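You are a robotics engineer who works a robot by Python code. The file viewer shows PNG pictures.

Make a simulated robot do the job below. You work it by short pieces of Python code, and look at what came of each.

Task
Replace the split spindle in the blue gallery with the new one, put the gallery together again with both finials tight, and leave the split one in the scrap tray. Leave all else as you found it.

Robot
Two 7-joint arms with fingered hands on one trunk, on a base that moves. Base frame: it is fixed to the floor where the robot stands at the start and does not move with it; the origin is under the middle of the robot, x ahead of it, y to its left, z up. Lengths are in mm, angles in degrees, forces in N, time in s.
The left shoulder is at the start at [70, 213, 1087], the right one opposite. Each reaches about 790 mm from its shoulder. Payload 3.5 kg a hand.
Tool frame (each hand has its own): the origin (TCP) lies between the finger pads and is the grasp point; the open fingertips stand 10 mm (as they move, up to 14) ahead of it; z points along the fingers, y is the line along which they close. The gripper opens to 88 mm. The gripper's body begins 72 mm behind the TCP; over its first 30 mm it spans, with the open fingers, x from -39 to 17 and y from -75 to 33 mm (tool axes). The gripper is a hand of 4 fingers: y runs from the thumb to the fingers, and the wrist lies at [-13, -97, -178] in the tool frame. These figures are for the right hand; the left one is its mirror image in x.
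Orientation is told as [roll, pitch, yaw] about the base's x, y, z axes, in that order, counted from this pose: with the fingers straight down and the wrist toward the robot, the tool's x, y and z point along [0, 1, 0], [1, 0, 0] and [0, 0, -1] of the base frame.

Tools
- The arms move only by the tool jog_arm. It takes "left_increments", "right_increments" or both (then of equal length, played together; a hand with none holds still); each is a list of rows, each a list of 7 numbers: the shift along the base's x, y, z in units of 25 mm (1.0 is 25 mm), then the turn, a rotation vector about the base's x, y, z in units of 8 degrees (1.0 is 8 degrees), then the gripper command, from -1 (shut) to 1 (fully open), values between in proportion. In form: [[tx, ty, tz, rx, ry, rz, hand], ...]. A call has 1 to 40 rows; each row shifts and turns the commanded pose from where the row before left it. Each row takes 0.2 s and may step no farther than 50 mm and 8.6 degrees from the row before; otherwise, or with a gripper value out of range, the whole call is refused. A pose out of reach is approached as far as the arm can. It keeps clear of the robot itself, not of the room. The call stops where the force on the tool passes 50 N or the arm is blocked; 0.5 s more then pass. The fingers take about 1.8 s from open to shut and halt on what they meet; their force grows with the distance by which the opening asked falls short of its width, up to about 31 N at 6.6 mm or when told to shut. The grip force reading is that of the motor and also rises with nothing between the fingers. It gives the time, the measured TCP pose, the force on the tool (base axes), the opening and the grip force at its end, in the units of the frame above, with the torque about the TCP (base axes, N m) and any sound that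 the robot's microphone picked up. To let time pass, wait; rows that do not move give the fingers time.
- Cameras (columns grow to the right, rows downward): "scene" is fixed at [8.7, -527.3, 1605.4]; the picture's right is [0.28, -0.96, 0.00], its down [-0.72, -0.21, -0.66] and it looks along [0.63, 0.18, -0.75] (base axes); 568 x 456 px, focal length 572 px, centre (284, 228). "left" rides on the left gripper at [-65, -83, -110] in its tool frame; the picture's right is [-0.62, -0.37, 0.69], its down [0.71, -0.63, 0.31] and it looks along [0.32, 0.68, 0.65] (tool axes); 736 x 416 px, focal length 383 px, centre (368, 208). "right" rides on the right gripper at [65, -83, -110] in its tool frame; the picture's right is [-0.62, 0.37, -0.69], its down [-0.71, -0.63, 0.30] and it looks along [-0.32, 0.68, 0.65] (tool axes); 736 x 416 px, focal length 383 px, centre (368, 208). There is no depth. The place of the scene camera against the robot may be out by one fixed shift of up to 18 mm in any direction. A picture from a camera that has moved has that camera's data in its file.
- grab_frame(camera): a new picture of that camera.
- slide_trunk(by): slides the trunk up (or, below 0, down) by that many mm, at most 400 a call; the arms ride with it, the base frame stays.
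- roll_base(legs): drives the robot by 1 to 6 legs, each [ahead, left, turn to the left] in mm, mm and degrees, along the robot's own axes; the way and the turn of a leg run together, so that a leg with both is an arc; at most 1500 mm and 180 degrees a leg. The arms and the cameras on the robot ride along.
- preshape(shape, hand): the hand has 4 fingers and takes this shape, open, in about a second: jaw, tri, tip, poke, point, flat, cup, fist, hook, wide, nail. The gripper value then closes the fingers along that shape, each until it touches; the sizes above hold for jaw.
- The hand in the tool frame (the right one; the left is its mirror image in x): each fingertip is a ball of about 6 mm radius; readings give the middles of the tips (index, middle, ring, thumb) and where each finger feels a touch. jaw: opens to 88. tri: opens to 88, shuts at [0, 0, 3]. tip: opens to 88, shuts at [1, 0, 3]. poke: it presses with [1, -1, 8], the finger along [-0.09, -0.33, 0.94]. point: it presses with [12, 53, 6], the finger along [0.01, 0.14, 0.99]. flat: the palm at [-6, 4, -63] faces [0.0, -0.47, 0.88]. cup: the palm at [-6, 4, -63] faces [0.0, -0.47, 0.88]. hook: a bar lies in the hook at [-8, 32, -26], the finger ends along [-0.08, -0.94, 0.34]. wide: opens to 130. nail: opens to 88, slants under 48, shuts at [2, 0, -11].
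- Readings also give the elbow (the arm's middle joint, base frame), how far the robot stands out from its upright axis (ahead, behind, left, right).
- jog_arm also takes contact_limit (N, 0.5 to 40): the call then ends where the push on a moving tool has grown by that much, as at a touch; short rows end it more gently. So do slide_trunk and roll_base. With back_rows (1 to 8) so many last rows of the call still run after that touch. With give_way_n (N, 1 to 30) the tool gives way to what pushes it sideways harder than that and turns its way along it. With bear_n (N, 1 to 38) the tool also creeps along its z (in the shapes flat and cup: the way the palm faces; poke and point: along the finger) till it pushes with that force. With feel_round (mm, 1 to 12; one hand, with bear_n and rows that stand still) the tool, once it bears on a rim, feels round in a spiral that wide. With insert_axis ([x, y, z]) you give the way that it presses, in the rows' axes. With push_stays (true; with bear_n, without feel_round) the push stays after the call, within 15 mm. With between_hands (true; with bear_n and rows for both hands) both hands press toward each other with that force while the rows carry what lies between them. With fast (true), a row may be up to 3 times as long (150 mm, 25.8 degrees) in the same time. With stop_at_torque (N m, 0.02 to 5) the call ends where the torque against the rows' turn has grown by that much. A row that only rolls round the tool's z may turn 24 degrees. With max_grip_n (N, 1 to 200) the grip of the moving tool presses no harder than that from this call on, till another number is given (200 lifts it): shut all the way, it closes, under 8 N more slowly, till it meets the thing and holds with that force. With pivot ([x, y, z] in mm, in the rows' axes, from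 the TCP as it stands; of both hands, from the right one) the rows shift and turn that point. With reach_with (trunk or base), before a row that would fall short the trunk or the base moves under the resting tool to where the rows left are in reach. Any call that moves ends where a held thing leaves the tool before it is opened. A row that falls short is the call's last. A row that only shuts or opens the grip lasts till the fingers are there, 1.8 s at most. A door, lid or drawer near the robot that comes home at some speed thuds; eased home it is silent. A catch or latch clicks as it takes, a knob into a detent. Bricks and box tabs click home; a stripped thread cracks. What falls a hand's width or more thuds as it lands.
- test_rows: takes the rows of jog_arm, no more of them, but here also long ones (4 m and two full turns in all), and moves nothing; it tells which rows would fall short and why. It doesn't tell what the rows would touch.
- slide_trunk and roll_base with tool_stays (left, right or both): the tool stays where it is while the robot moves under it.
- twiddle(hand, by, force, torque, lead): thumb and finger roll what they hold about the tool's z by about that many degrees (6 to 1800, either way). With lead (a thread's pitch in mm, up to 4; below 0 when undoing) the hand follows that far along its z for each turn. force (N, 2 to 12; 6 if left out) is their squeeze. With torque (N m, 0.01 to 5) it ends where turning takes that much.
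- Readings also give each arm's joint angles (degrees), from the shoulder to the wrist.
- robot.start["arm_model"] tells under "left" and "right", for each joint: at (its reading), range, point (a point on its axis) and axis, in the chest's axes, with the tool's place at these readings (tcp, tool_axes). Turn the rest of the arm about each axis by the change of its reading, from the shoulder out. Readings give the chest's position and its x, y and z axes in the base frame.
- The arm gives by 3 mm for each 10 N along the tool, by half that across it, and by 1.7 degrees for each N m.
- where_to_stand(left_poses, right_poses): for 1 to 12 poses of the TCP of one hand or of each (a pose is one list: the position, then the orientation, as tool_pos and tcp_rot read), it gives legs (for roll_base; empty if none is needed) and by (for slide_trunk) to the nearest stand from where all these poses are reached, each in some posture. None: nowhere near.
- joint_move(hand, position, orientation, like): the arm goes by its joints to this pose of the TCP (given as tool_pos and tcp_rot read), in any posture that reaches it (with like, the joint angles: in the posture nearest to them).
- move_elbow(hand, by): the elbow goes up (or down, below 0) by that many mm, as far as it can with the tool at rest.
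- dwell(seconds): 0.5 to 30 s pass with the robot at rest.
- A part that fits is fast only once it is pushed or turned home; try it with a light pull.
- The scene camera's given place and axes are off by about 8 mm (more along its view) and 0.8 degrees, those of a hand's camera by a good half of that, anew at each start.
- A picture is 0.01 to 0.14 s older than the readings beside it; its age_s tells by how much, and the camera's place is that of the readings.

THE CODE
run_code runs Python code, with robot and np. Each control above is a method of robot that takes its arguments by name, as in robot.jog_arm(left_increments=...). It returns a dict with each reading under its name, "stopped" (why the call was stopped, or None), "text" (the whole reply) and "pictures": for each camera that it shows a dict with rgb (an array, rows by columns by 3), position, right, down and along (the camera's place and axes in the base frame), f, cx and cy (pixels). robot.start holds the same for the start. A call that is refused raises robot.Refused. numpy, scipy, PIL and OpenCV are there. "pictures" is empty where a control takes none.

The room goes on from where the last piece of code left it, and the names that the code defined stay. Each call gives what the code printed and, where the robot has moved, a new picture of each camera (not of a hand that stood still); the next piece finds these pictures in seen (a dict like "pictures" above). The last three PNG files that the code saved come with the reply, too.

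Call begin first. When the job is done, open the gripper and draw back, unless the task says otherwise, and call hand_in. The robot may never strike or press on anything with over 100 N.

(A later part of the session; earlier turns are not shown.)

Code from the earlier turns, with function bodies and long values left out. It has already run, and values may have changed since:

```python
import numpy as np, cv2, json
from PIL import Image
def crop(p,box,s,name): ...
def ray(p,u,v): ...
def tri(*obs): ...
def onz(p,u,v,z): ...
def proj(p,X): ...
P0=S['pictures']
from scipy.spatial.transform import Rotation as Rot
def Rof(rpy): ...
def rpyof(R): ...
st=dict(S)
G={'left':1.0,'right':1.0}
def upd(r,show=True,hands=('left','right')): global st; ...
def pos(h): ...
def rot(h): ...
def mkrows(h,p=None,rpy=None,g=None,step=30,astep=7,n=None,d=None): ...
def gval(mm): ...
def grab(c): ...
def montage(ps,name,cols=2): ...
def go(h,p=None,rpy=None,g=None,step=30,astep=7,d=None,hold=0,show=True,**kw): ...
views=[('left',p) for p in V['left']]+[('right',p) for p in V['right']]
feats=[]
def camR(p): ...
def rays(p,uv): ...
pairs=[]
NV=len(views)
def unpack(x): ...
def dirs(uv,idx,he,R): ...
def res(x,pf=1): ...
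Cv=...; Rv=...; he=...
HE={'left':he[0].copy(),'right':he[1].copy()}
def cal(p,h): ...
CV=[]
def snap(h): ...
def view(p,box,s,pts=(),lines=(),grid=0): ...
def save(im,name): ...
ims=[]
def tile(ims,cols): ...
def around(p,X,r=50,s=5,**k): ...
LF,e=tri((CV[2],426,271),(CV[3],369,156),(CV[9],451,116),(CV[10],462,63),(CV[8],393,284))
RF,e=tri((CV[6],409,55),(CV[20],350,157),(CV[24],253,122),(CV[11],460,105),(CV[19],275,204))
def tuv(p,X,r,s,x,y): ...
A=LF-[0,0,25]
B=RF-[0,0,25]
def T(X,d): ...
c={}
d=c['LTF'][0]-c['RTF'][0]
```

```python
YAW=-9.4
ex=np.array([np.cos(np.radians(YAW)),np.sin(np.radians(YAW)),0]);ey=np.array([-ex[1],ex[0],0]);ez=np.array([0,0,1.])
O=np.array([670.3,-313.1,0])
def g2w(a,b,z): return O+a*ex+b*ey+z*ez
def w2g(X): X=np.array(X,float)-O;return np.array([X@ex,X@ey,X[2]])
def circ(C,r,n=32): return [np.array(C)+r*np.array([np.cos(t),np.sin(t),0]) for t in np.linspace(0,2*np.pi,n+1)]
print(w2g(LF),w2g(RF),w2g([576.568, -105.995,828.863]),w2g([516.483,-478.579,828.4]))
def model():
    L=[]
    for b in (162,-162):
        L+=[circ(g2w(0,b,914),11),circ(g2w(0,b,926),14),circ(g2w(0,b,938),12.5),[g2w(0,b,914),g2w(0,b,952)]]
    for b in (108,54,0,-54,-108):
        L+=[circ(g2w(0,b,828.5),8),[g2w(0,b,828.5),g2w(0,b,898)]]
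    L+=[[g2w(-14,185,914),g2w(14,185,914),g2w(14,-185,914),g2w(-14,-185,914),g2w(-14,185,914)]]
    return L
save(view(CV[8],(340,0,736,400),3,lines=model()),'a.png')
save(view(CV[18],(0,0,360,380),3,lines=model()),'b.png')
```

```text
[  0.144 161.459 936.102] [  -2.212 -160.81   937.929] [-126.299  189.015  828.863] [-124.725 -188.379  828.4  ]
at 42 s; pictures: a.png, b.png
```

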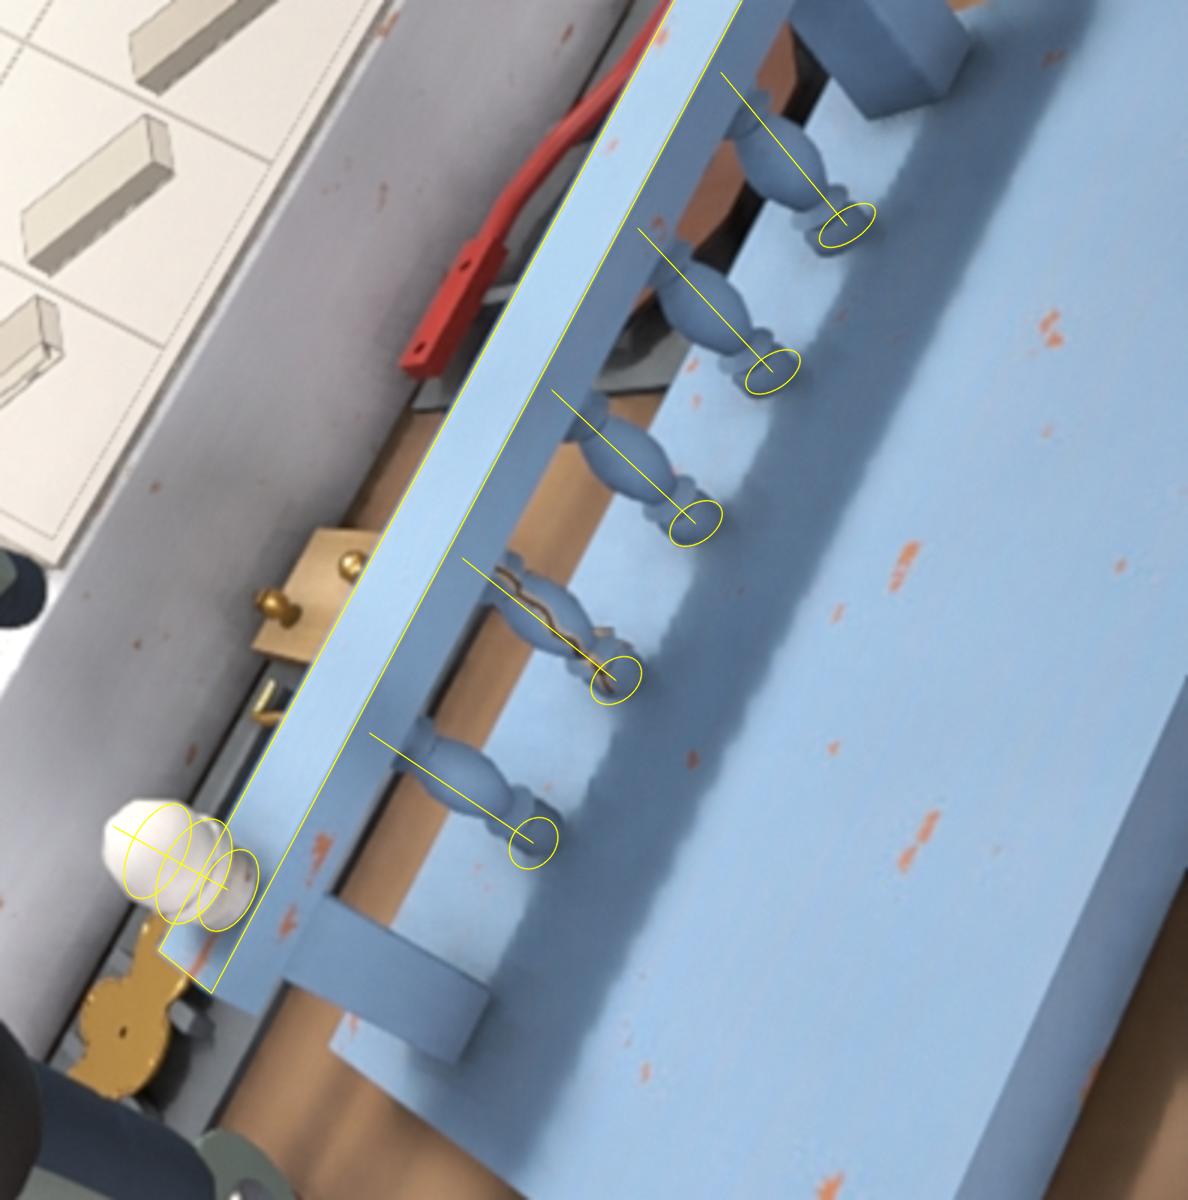

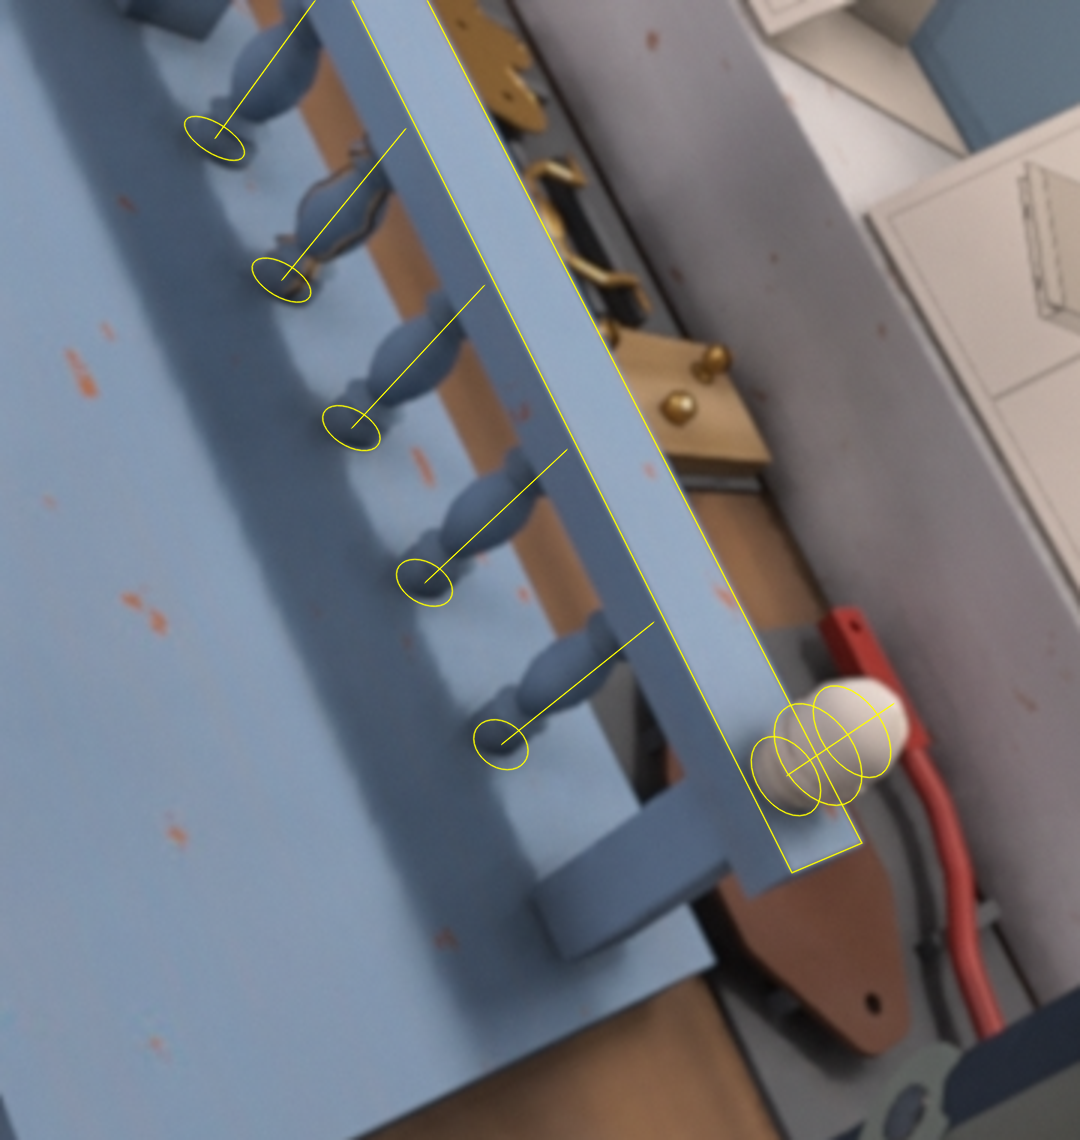

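```python
def settle(h,p,rpy,tol=0.6,n=3,**k):
    for i in range(n):
        go(h,p,rpy,hold=2,show=False,**k)
        if st['stopped'] or np.linalg.norm(pos(h)-p)<tol: break
    print(h,'at',w2g(pos(h)),st[h+'_tcp_rot'],'F',st.get(h+'_mean force'),'op',st[h+'_opening'],'stop',st['stopped'])
r=robot.preshape(shape='tip',hand='right');upd(r,True,('right',));print(st['right_fingertips'])
go('right',g2w(0,-161,1020),(0,0,YAW),g=gval(55))
settle('right',g2w(0,-161,975),(0,0,YAW));print(st['right_fingertips'],st['right_joint angles'],st["right joints allow a turn about the tool's z of"])
p=snap('right');save(around(p,g2w(0,-161,940),110,4,lines=model()),'a.png')
```

```text
t 42.9 stopped: None
  right p [519.0, -479.7, 1031.2] r [0.0, 0.0, -30.1] F [0.0, -0.1, -0.3] M [0.02, -0.04, -0.02] op 87.6 gf 0.0
[[1.5, 48.2, 1.9], [-7.2, -3.5, -38.5], [-21.1, -5.9, -40.7], [-0.6, -50.0, 1.0]]
t 44.4 stopped: None
  right p [645.9, -474.2, 1020.5] r [-0.4, 0.2, -9.4] F [-0.1, -0.2, 0.1] M [0.01, 0.01, -0.02] op 54.1 gf 0.1
    right joints allow a turn about the tool's z of : [80.0, -240.0]
right at [   1.073 -162.     976.4  ] [0.2, 0.0, -9.4] F [-0.1, 0.1, -0.19] op 54.4 stop None
[[1.5, 33.2, 3.0], [-7.0, -3.0, -38.6], [-21.6, -5.7, -45.9], [0.5, -33.7, 3.0]] [136.8, 1.0, 7.9, 110.4, 8.2, 10.6, 2.6] [100.0, -240.0]
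at 47 s; pictures: scene, right, a.png
```

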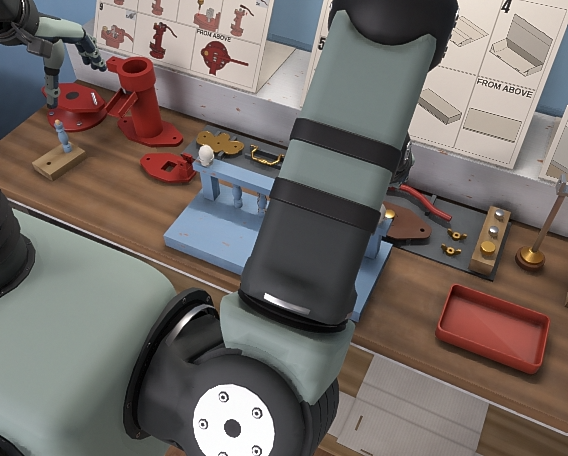

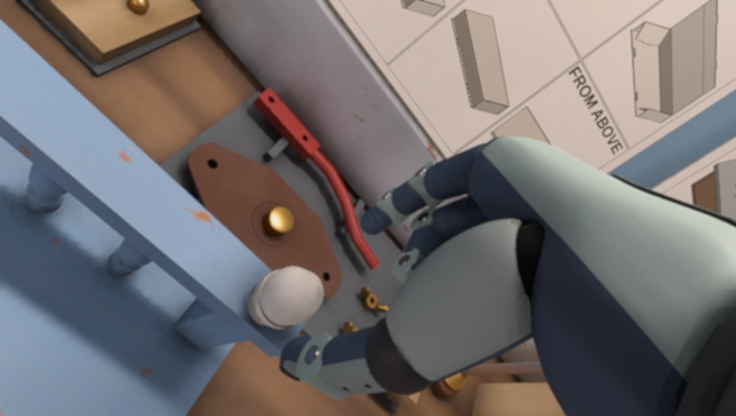

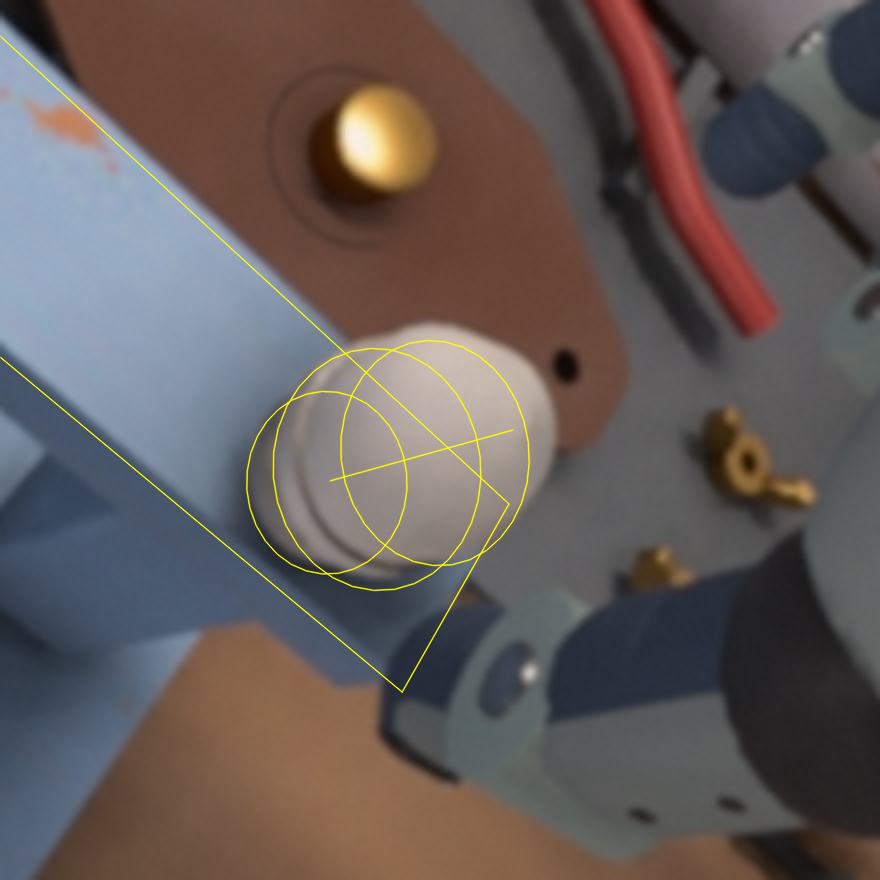

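```python
for i in range(6):
    go('right',d=[0,0,-4],hold=2,show=False);print(w2g(pos('right')),st['right_tcp_rot'],st['right_mean force'])
go('right',d=[0,0,0],hold=2,show=False);print(w2g(pos('right')))
go('right',d=-1.0*ex,hold=2,show=False);print(w2g(pos('right')))
go('right',d=1.0*ex,hold=2,show=False);print(w2g(pos('right')))
```

```text
[  -1.03  -160.929  971.8  ] [0.2, 0.0, -9.4] [-0.01, -0.4, -0.25]
[  -0.422 -161.538  967.3  ] [0.2, 0.0, -9.4] [-0.35, 0.08, 0.15]
[  -0.39  -161.735  963.1  ] [0.2, 0.0, -9.4] [-0.02, -0.04, 0.0]
[  -0.752 -162.606  958.7  ] [0.2, 0.0, -9.4] [-0.1, 0.0, 0.26]
[  -0.898 -160.502  955.3  ] [0.2, -0.1, -9.4] [0.15, -0.01, -0.01]
[   0.218 -162.344  950.2  ] [0.2, 0.0, -9.4] [0.08, 0.3, -0.1]
[   0.333 -162.427  950.4  ]
[  -1.623 -161.635  950.7  ]
[  -0.505 -161.653  950.3  ]
at 53 s; pictures: scene, right
```

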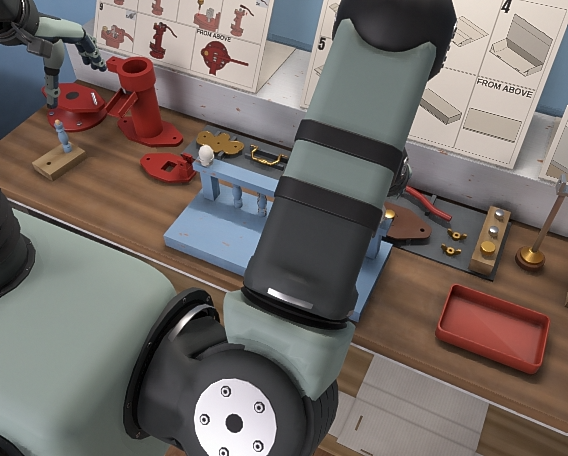

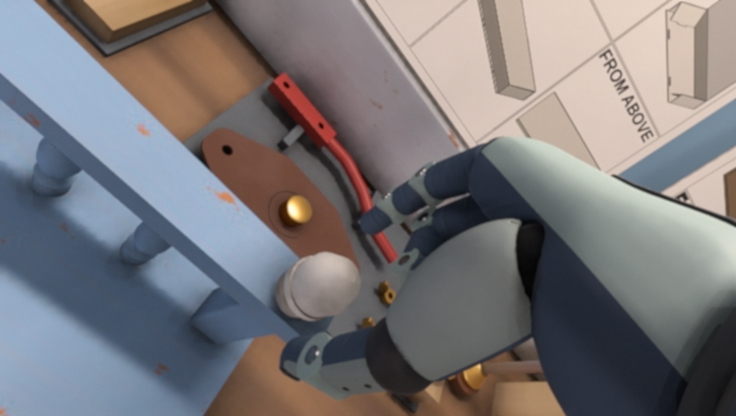

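```python
go('right',d=0.5*ex+0.3*ey-15.5*ez,step=5,hold=2,contact_limit=4)
r=go('right',d=[0,0,0],g=-1,hold=2,max_grip_n=8);print(st['right_fingertips'],w2g(pos('right')))
p=snap('right');save(around(p,g2w(0,-161,940),110,4),'a.png')
```

```text
t 54.6 stopped: None
  right p [643.0, -471.6, 934.8] r [0.2, 0.0, -9.4] F [-0.2, 0.4, -1.1] M [0.01, 0.01, 0.0] op 54.4 gf 0.0
    left_mean force : [-0.09, 0.28, 0.1]
    right_mean force : [-0.13, -0.08, -0.27]
    right joints allow a turn about the tool's z of : [110.0, -240.0]
t 57.5 stopped: None
  right p [643.9, -472.1, 935.2] r [0.2, -0.1, -9.4] F [0.3, 0.8, -0.1] M [-0.04, 0.0, -0.03] op 18.3 gf 3.6
    left_mean force : [0.0, -0.11, 0.05]
    right_mean force : [0.28, -0.01, 0.11]
    right_touch : [[-1.5, 12.0, 4.4], None, None, [-0.5, -12.8, 2.2]]
    right joints allow a turn about the tool's z of : [110.0, -240.0]
[[-0.6, 16.0, 4.2], [-7.2, -3.3, -46.8], [-21.1, -5.1, -52.9], [0.5, -17.7, 3.2]] [  -0.077 -161.177  935.2  ]
at 58 s; pictures: scene, right, a.png
```

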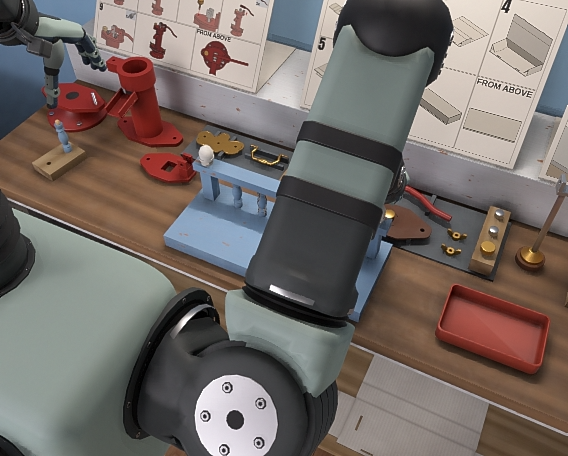

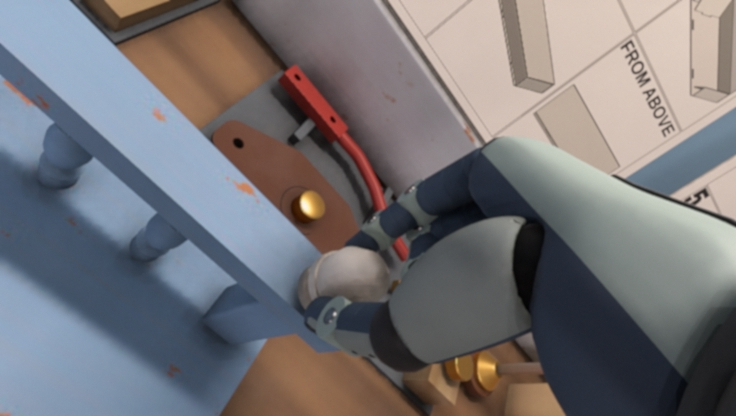

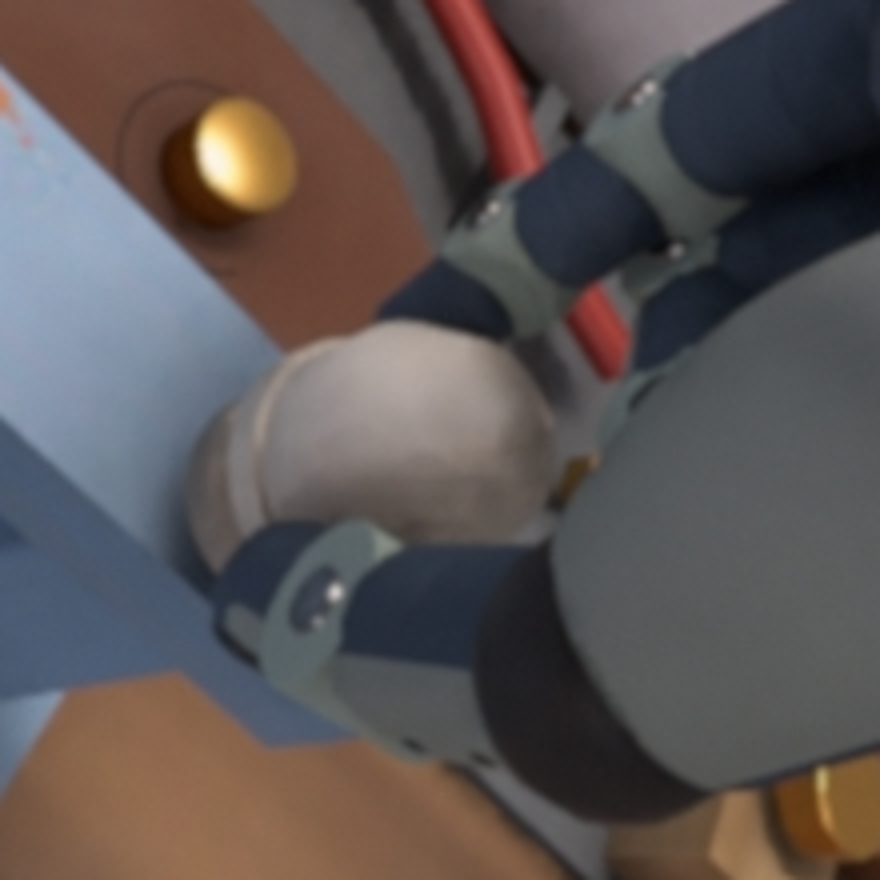

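```python
p0=p
go('right',d=[0,0,0],g=gval(24),max_grip_n=200,show=False)
r=robot.twiddle(hand='right',by=-180,force=10,lead=-1.5);upd(r,True,('right',));print(r['text'][:600]);print(w2g(pos('right')))
p=snap('right');save(np.hstack([around(q,g2w(0,-161,930),80,4) for q in (p0,p)]),'a.png')
```

```text
t 71.3 stopped: None
  right p [645.1, -476.3, 936.2] r [-0.2, -0.1, 170.7] F [-0.1, -1.3, 0.6] M [0.0, -0.02, 0.03] op 25.7 gf 0.1
    left_mean force : [-0.16, -0.07, -0.08]
    right_mean force : [0.07, -0.2, -0.14]
    fingers rolled : -180.0
    strokes : 2
clock: 71.3
left_tool_pos: [561.7, -40.2, 1150.9]
left_tcp_rot: [0.1, 0.4, -9.2]
left_ft_force: [0.6, -0.5, 0.2]
left_mean force: [-0.16, -0.07, -0.08]
left_moment: [0.01, -0.03, 0.01]
left_opening: 87.4
left_grasp_force: 0.1
left_shape: jaw
left_fingertips: [[-4.9, 49.3, 1.9], [8.6, 50.3, 3.1], [22.8, 50.5, 0.6], [0.4, -49.8, 0.9]]
left_joint angles: [164.2, 56.5, 51.4, 137.1, 71.4, -8.9, -15.3]
left_elbow: [332.3, 199.2, 1377.1]
right_tool_pos: [645.1, -476.3, 936.2]
right_tcp_rot: [-0.2, -0.1, 170.7]
right_ft_force: [-0.1, -1.3, 0.6]
right_mean force: [0.07, -0.2, -0.14]
right_moment: [0.0,
[   1.793 -165.124  936.2  ]
at 71 s; pictures: scene, right, a.png
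```

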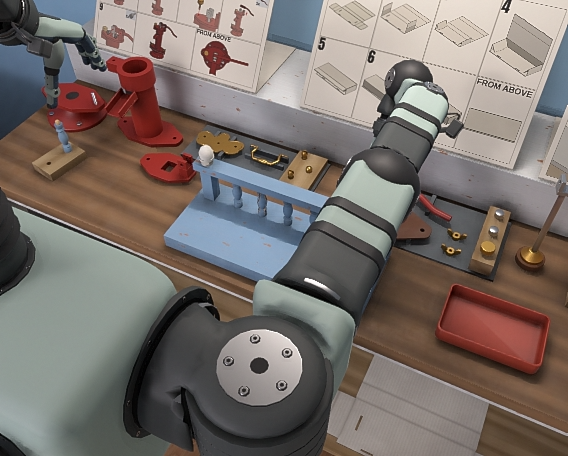

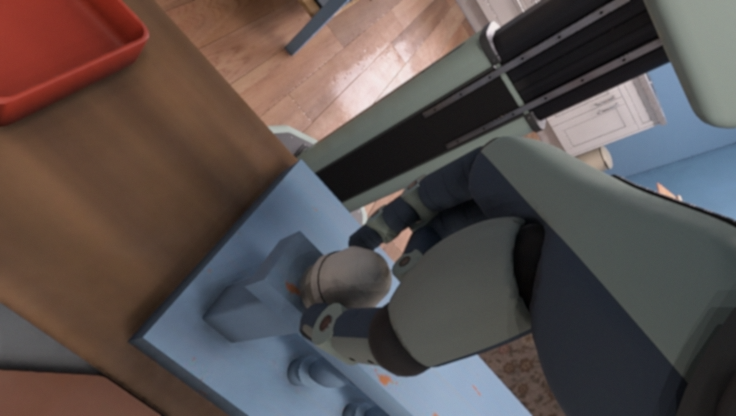

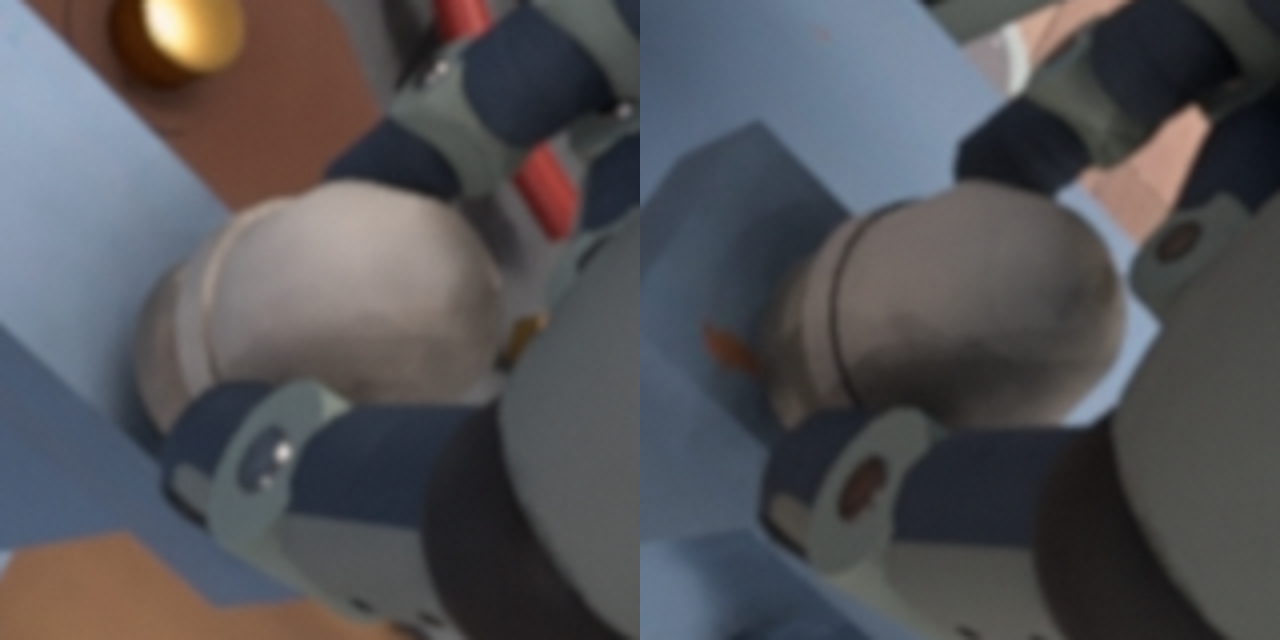

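```python
print(r['text'][600:])
L=model()+[[g2w(-125.5,189,828.5),g2w(-125.5,-189,828.5),g2w(40,-189,828.5),g2w(40,189,828.5)]]
save(view(p,(100,130,460,416),3,lines=L),'a.png')
s=grab('scene');d=cv2.absdiff(s['rgb'],P0['scene']['rgb']);save(np.hstack([s['rgb'],np.clip(d.astype(int)*3,0,255).astype(np.uint8)]),'b.png')
# where is the poster: triangulated features
pts=[]
for i,j,m in pairs:
    for a,b in m[:15]:
        if np.linalg.norm(Cv[i]-Cv[j])>70:
            X,e=tri((CV[i],*feats[i][0][a]),(CV[j],*feats[j][0][b]))
            if max(e)<0.8: pts.append(w2g(X))
pts=np.array(pts)
for z0 in range(900,1200,30):
    q=pts[(pts[:,2]>z0)&(pts[:,2]<z0+30)&(pts[:,0]>60)&(abs(pts[:,1])<400)]
    if len(q): print(z0,len(q),np.percentile(q[:,0],[5,50,95]))
```

```text
-0.02, 0.03]
right_opening: 25.7
right_grasp_force: 0.1
right_shape: tip
right_fingertips: [[-0.3, 20.1, 4.5], [-7.7, -3.1, -39.6], [-21.2, -5.6, -45.3], [0.5, -19.6, 2.8]]
right_joint angles: [87.0, 0.3, 13.8, 14.9, -29.7, -112.6, -144.5]
right_elbow: [453.5, -481.4, 1163.5]
trunk travel left (down, up): [-771.0, 69.0]
robot x, y, heading: [133.6, -220.9, -9.1]
stands out: [708.0, 265.0, 519.0, 266.0]
chest position: [131.8, -220.1, 1208.6]
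chest axes: [[0.9882, -0.1529, -0.0032], [0.1529, 0.9882, -0.0008], [0.0033, 0.0003, 1.0]]
fingers rolled: -180.0
strokes: 2
900 69 [203.763 218.8   226.497]
930 39 [118.112 240.641 246.079]
960 67 [242.479 250.264 262.239]
990 27 [260.167 269.409 390.745]
1020 91 [280.893 285.511 295.161]
1050 49 [299.262 308.488 318.64 ]
1080 63 [315.72  326.057 334.923]
1110 21 [337.238 341.613 350.459]
1140 45 [349.098 359.331 365.721]
1170 6 [365.49  366.214 366.766]
at 71 s; pictures: a.png, b.png
```

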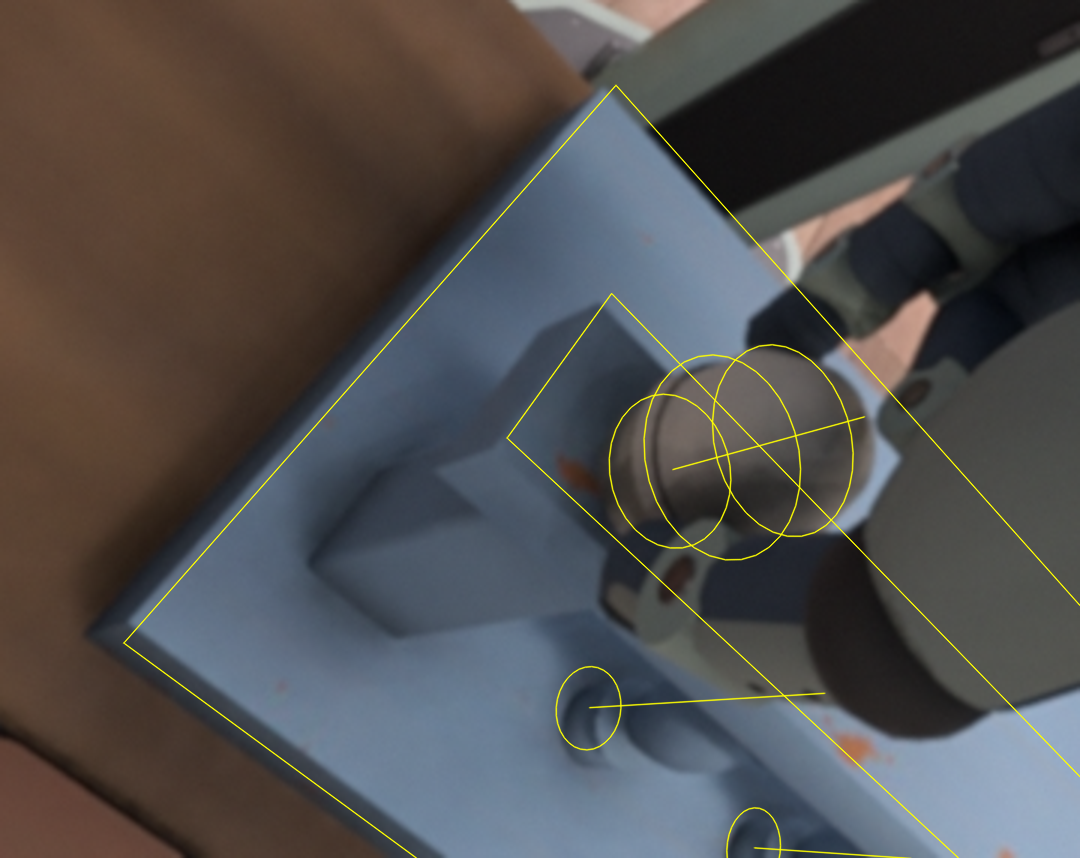

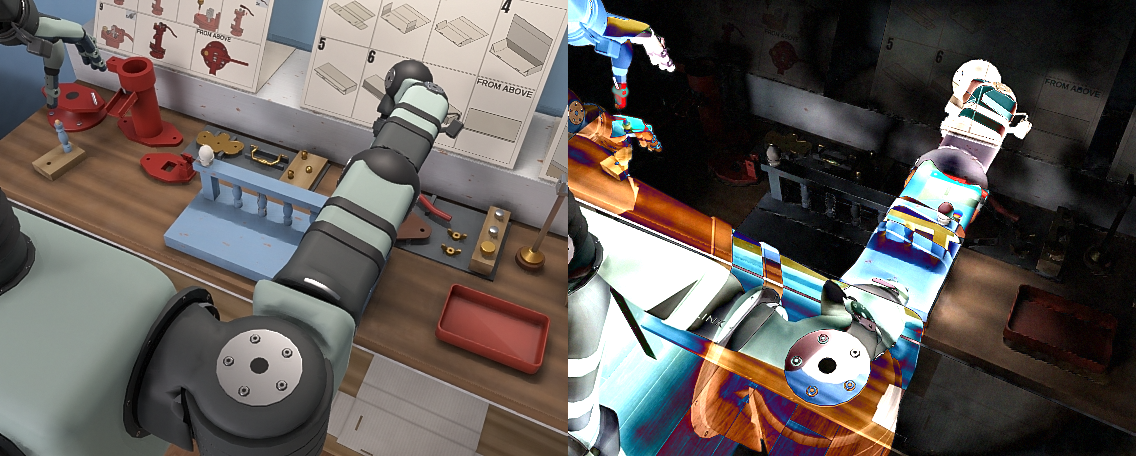

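```python
def yawrows(h,deg,dz=0,g=None,astep=12,d=(0,0,0)):
    n=int(np.ceil(abs(deg)/astep));g=G[h] if g is None else g
    return [[d[0]/n/25,d[1]/n/25,(dz+d[2])/n/25,0,0,deg/n/8,g]]*n
def still(h,n=2,g=None):
    if g is not None: G[h]=g
    return [[0,0,0,0,0,0,G[h]]]*n
def jog(h,rows,show=False,**k):
    r=robot.jog_arm(**{h+'_increments':[[float(x) for x in q] for q in rows]},**k);upd(r,show,(h,))
    if not show:
        for kk,v in r.items():
            if 'reach' in kk or 'sound' in kk or 'heard' in kk: print('  !!',kk,v)
        if r['stopped']: print('  !! stopped',r['stopped'])
    return r
def rep(h,tag=''):
    print(tag,h,np.round(w2g(pos(h)),1),st[h+'_tcp_rot'],'F',st.get(h+'_mean force'),'M',st[h+'_moment'],'op',st[h+'_opening'],'gf',st[h+'_grasp_force'])
jog('right',still('right',1,gval(50)))
jog('right',yawrows('right',-90,astep=8)+still('right'));rep('right')
jog('right',yawrows('right',-90,astep=8)+still('right'));rep('right')
p=snap('right');save(np.hstack([around(q,g2w(0,-161,930),80,4,lines=model()) for q in (p0,p)]),'a.png')
```

```text
right [   0.1 -165.7  935.4] [-0.3, -0.3, 80.9] F [0.1, 0.26, -0.2] M [-0.03, -0.01, 0.01] op 50.2 gf 0.0
 right [  -1.1 -166.2  936.5] [-0.1, -0.2, -9.4] F [-0.14, -0.42, 0.05] M [0.0, 0.0, -0.01] op 50.2 gf 0.2
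at 78 s; pictures: scene, right, a.png
```

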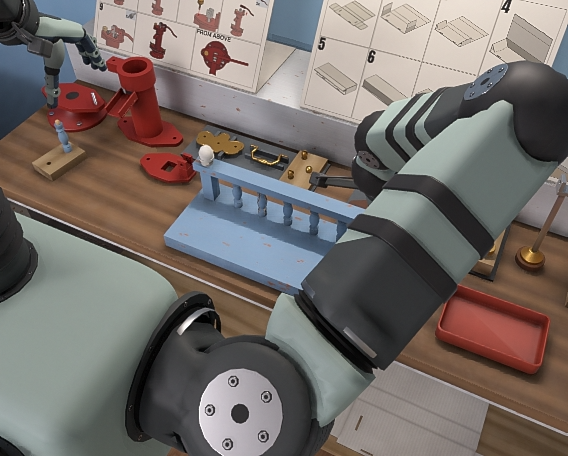

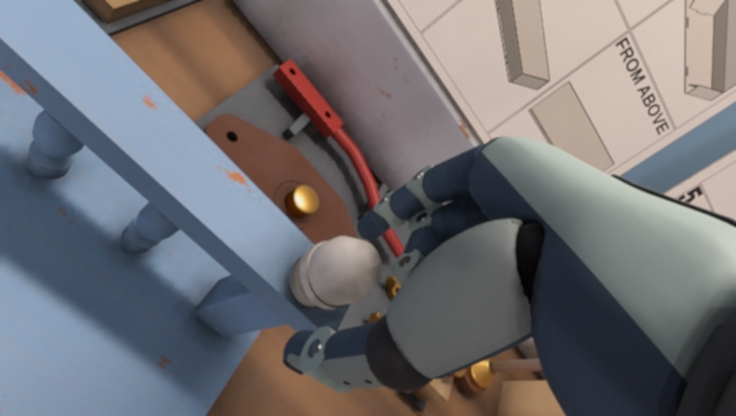

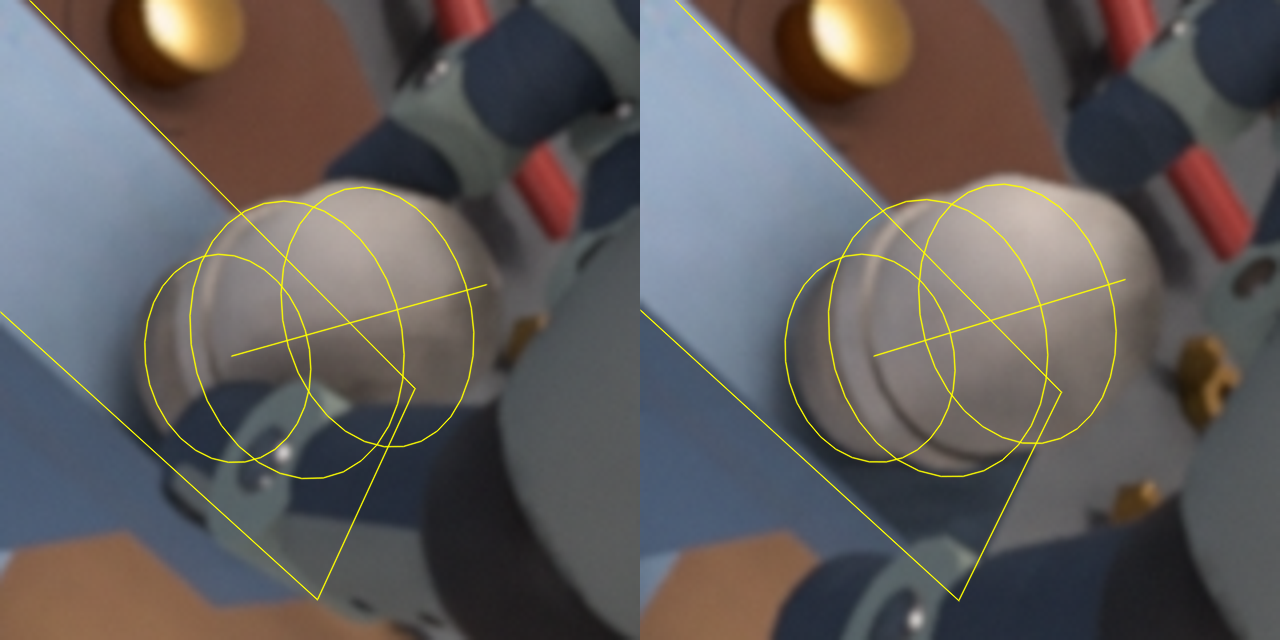

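```python
jog('right',yawrows('right',-40,astep=8,d=0.5*ex+4.6*ey)+still('right'));rep('right','start')
def undo_stroke(h,deg=120,pitch=3.0,grip=14,back=True):
    jog(h,still(h,3,-1),max_grip_n=grip);rep(h,'grip');print('    touch',st.get(h+'_touch'))
    jog(h,yawrows(h,deg,dz=pitch*deg/360,astep=8)+still(h,3));rep(h,'turned');F0=st[h+'_mean force'][2]
    jog(h,[[0,0,1.5/25,0,0,0,-1]]+still(h,3));rep(h,'pull');F1=st[h+'_mean force'][2]
    if F1>-1.2: return True
    jog(h,[[0,0,-1.5/25,0,0,0,-1]]+still(h,1))
    jog(h,still(h,1,gval(42)))
    if back: jog(h,yawrows(h,-deg,astep=8))
    return False
print(undo_stroke('right'))
```

```text
start right [  -1.1 -161.8  935.7] [-0.5, -0.1, -49.4] F [0.12, -0.01, 0.03] M [-0.02, 0.0, 0.0] op 50.2 gf 0.0
grip right [   0.3 -162.   935.8] [-0.4, -0.3, -49.2] F [0.84, -0.88, -0.02] M [-0.06, -0.06, -0.01] op 18.0 gf 14.5
    touch [[5.0, 11.6, 4.3], None, None, [-0.9, -12.7, 2.2]]
turned right [  -1.2 -162.   936.3] [-0.2, -0.2, 70.7] F [-2.16, 0.39, -1.33] M [0.04, -0.01, -0.02] op 16.3 gf 14.1
pull right [  -0.8 -162.2  936.6] [-0.2, -0.2, 70.6] F [-1.17, 1.04, -3.72] M [0.05, 0.01, -0.02] op 16.2 gf 14.2
False
at 93 s; pictures: scene, right
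```

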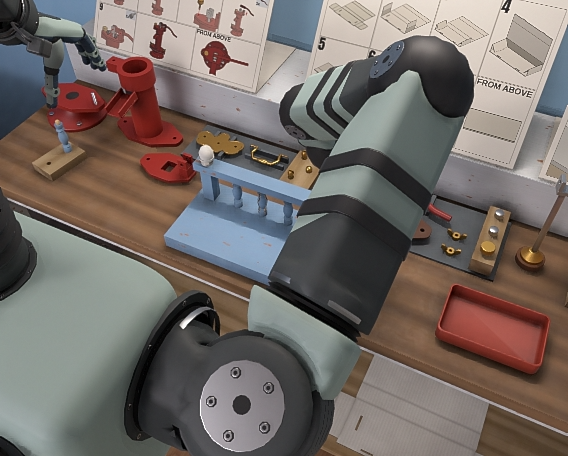

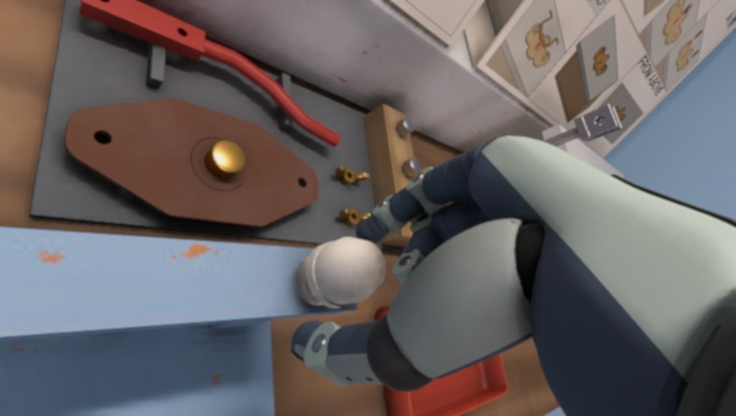

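```python
turnsR=300
for i in range(4):
    free=undo_stroke('right',pitch=2.0,grip=9);turnsR+=120
    if free: break
print(free,turnsR)
p=snap('right');save(np.hstack([around(q,g2w(0,-161,930),80,4,lines=model()) for q in (p0,p)]),'a.png')
```

```text
grip right [  -0.2 -161.1  938.2] [-0.4, -0.1, -49.4] F [0.33, -0.54, 0.02] M [0.01, 0.02, -0.02] op 21.7 gf 9.5
    touch [[-0.2, 16.2, 3.1], None, None, [0.3, -9.0, 1.7]]
turned right [   1.6 -162.8  937. ] [-0.6, -0.5, 70.9] F [1.65, -4.57, 1.81] M [-0.08, 0.01, -0.02] op 19.2 gf 8.7
pull right [   1.5 -162.9  937.5] [-0.5, -0.4, 70.9] F [2.1, -4.5, -0.02] M [-0.03, -0.02, -0.05] op 19.2 gf 9.3
True 420
at 100 s; pictures: scene, right, a.png
```

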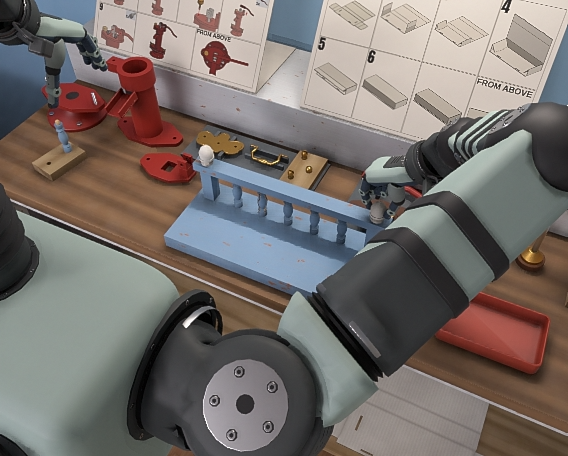

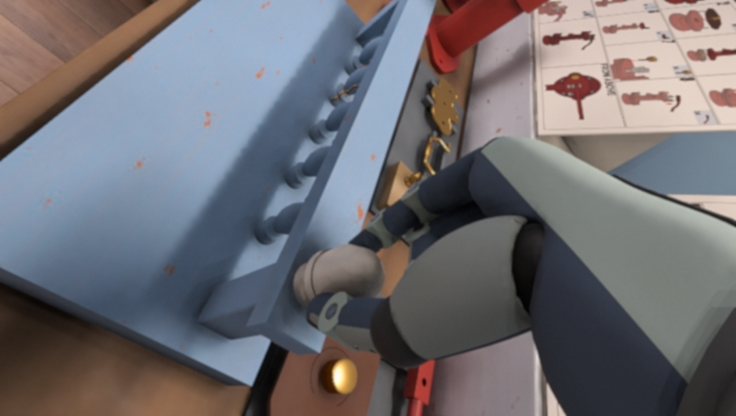

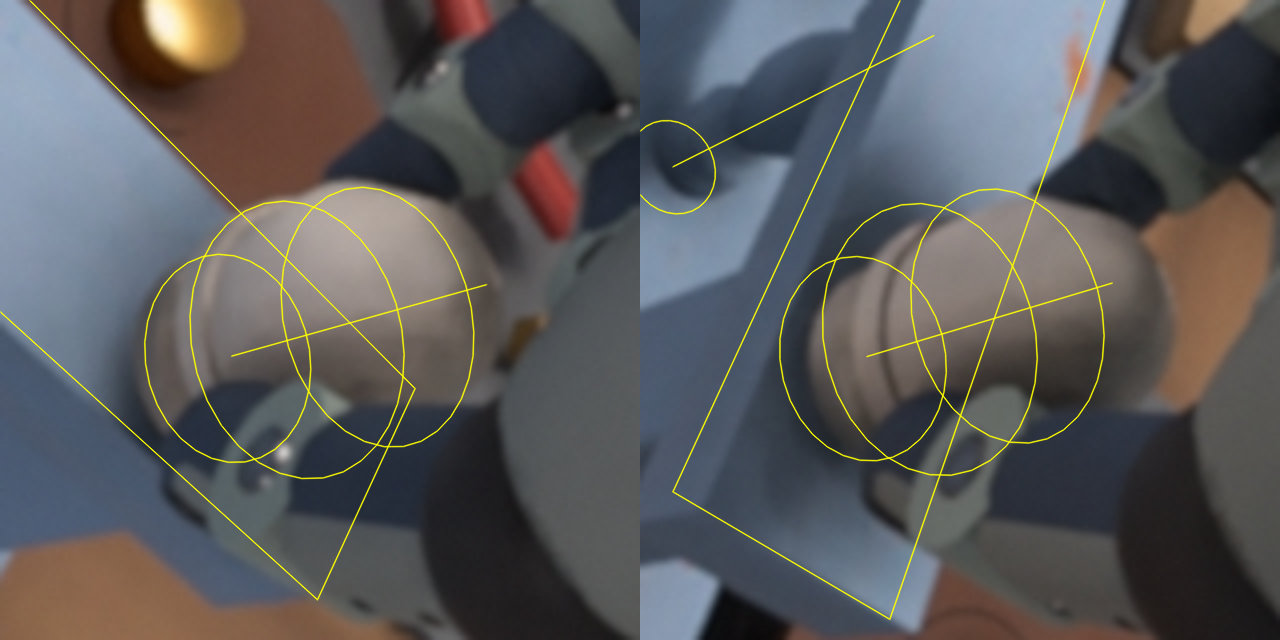

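```python
def model():
    L=[]
    for b in (161,-161):
        L+=[circ(g2w(0,b,914),11),[g2w(0,b,914),g2w(0,b,954)]]
        L+=[[g2w(-13,b+13,828.5),g2w(13,b+13,828.5),g2w(13,b-13,828.5),g2w(-13,b-13,828.5),g2w(-13,b+13,828.5)]]
    for b in (104,52,0,-52,-104):
        L+=[circ(g2w(0,b,828.5),8),[g2w(0,b,828.5),g2w(0,b,898)]]
    L+=[[g2w(-14,185,914),g2w(14,185,914),g2w(14,-185,914),g2w(-14,-185,914),g2w(-14,185,914)]]
    L+=[[g2w(-125.5,189,828.5),g2w(-125.5,-189,828.5),g2w(37,-189,828.5),g2w(37,189,828.5),g2w(-125.5,189,828.5)]]
    return L
save(view(p,(0,0,460,416),2.5,lines=model()),'a.png')
s=grab('scene');box=(150,130,420,330)
save(np.hstack([view(P0['scene'],box,3),view(s,box,3)]),'b.png')
save(view(CV[23],(0,0,460,416),2.5,lines=model()),'c.png')
```

```text
at 100 s; pictures: a.png, b.png, c.png
```

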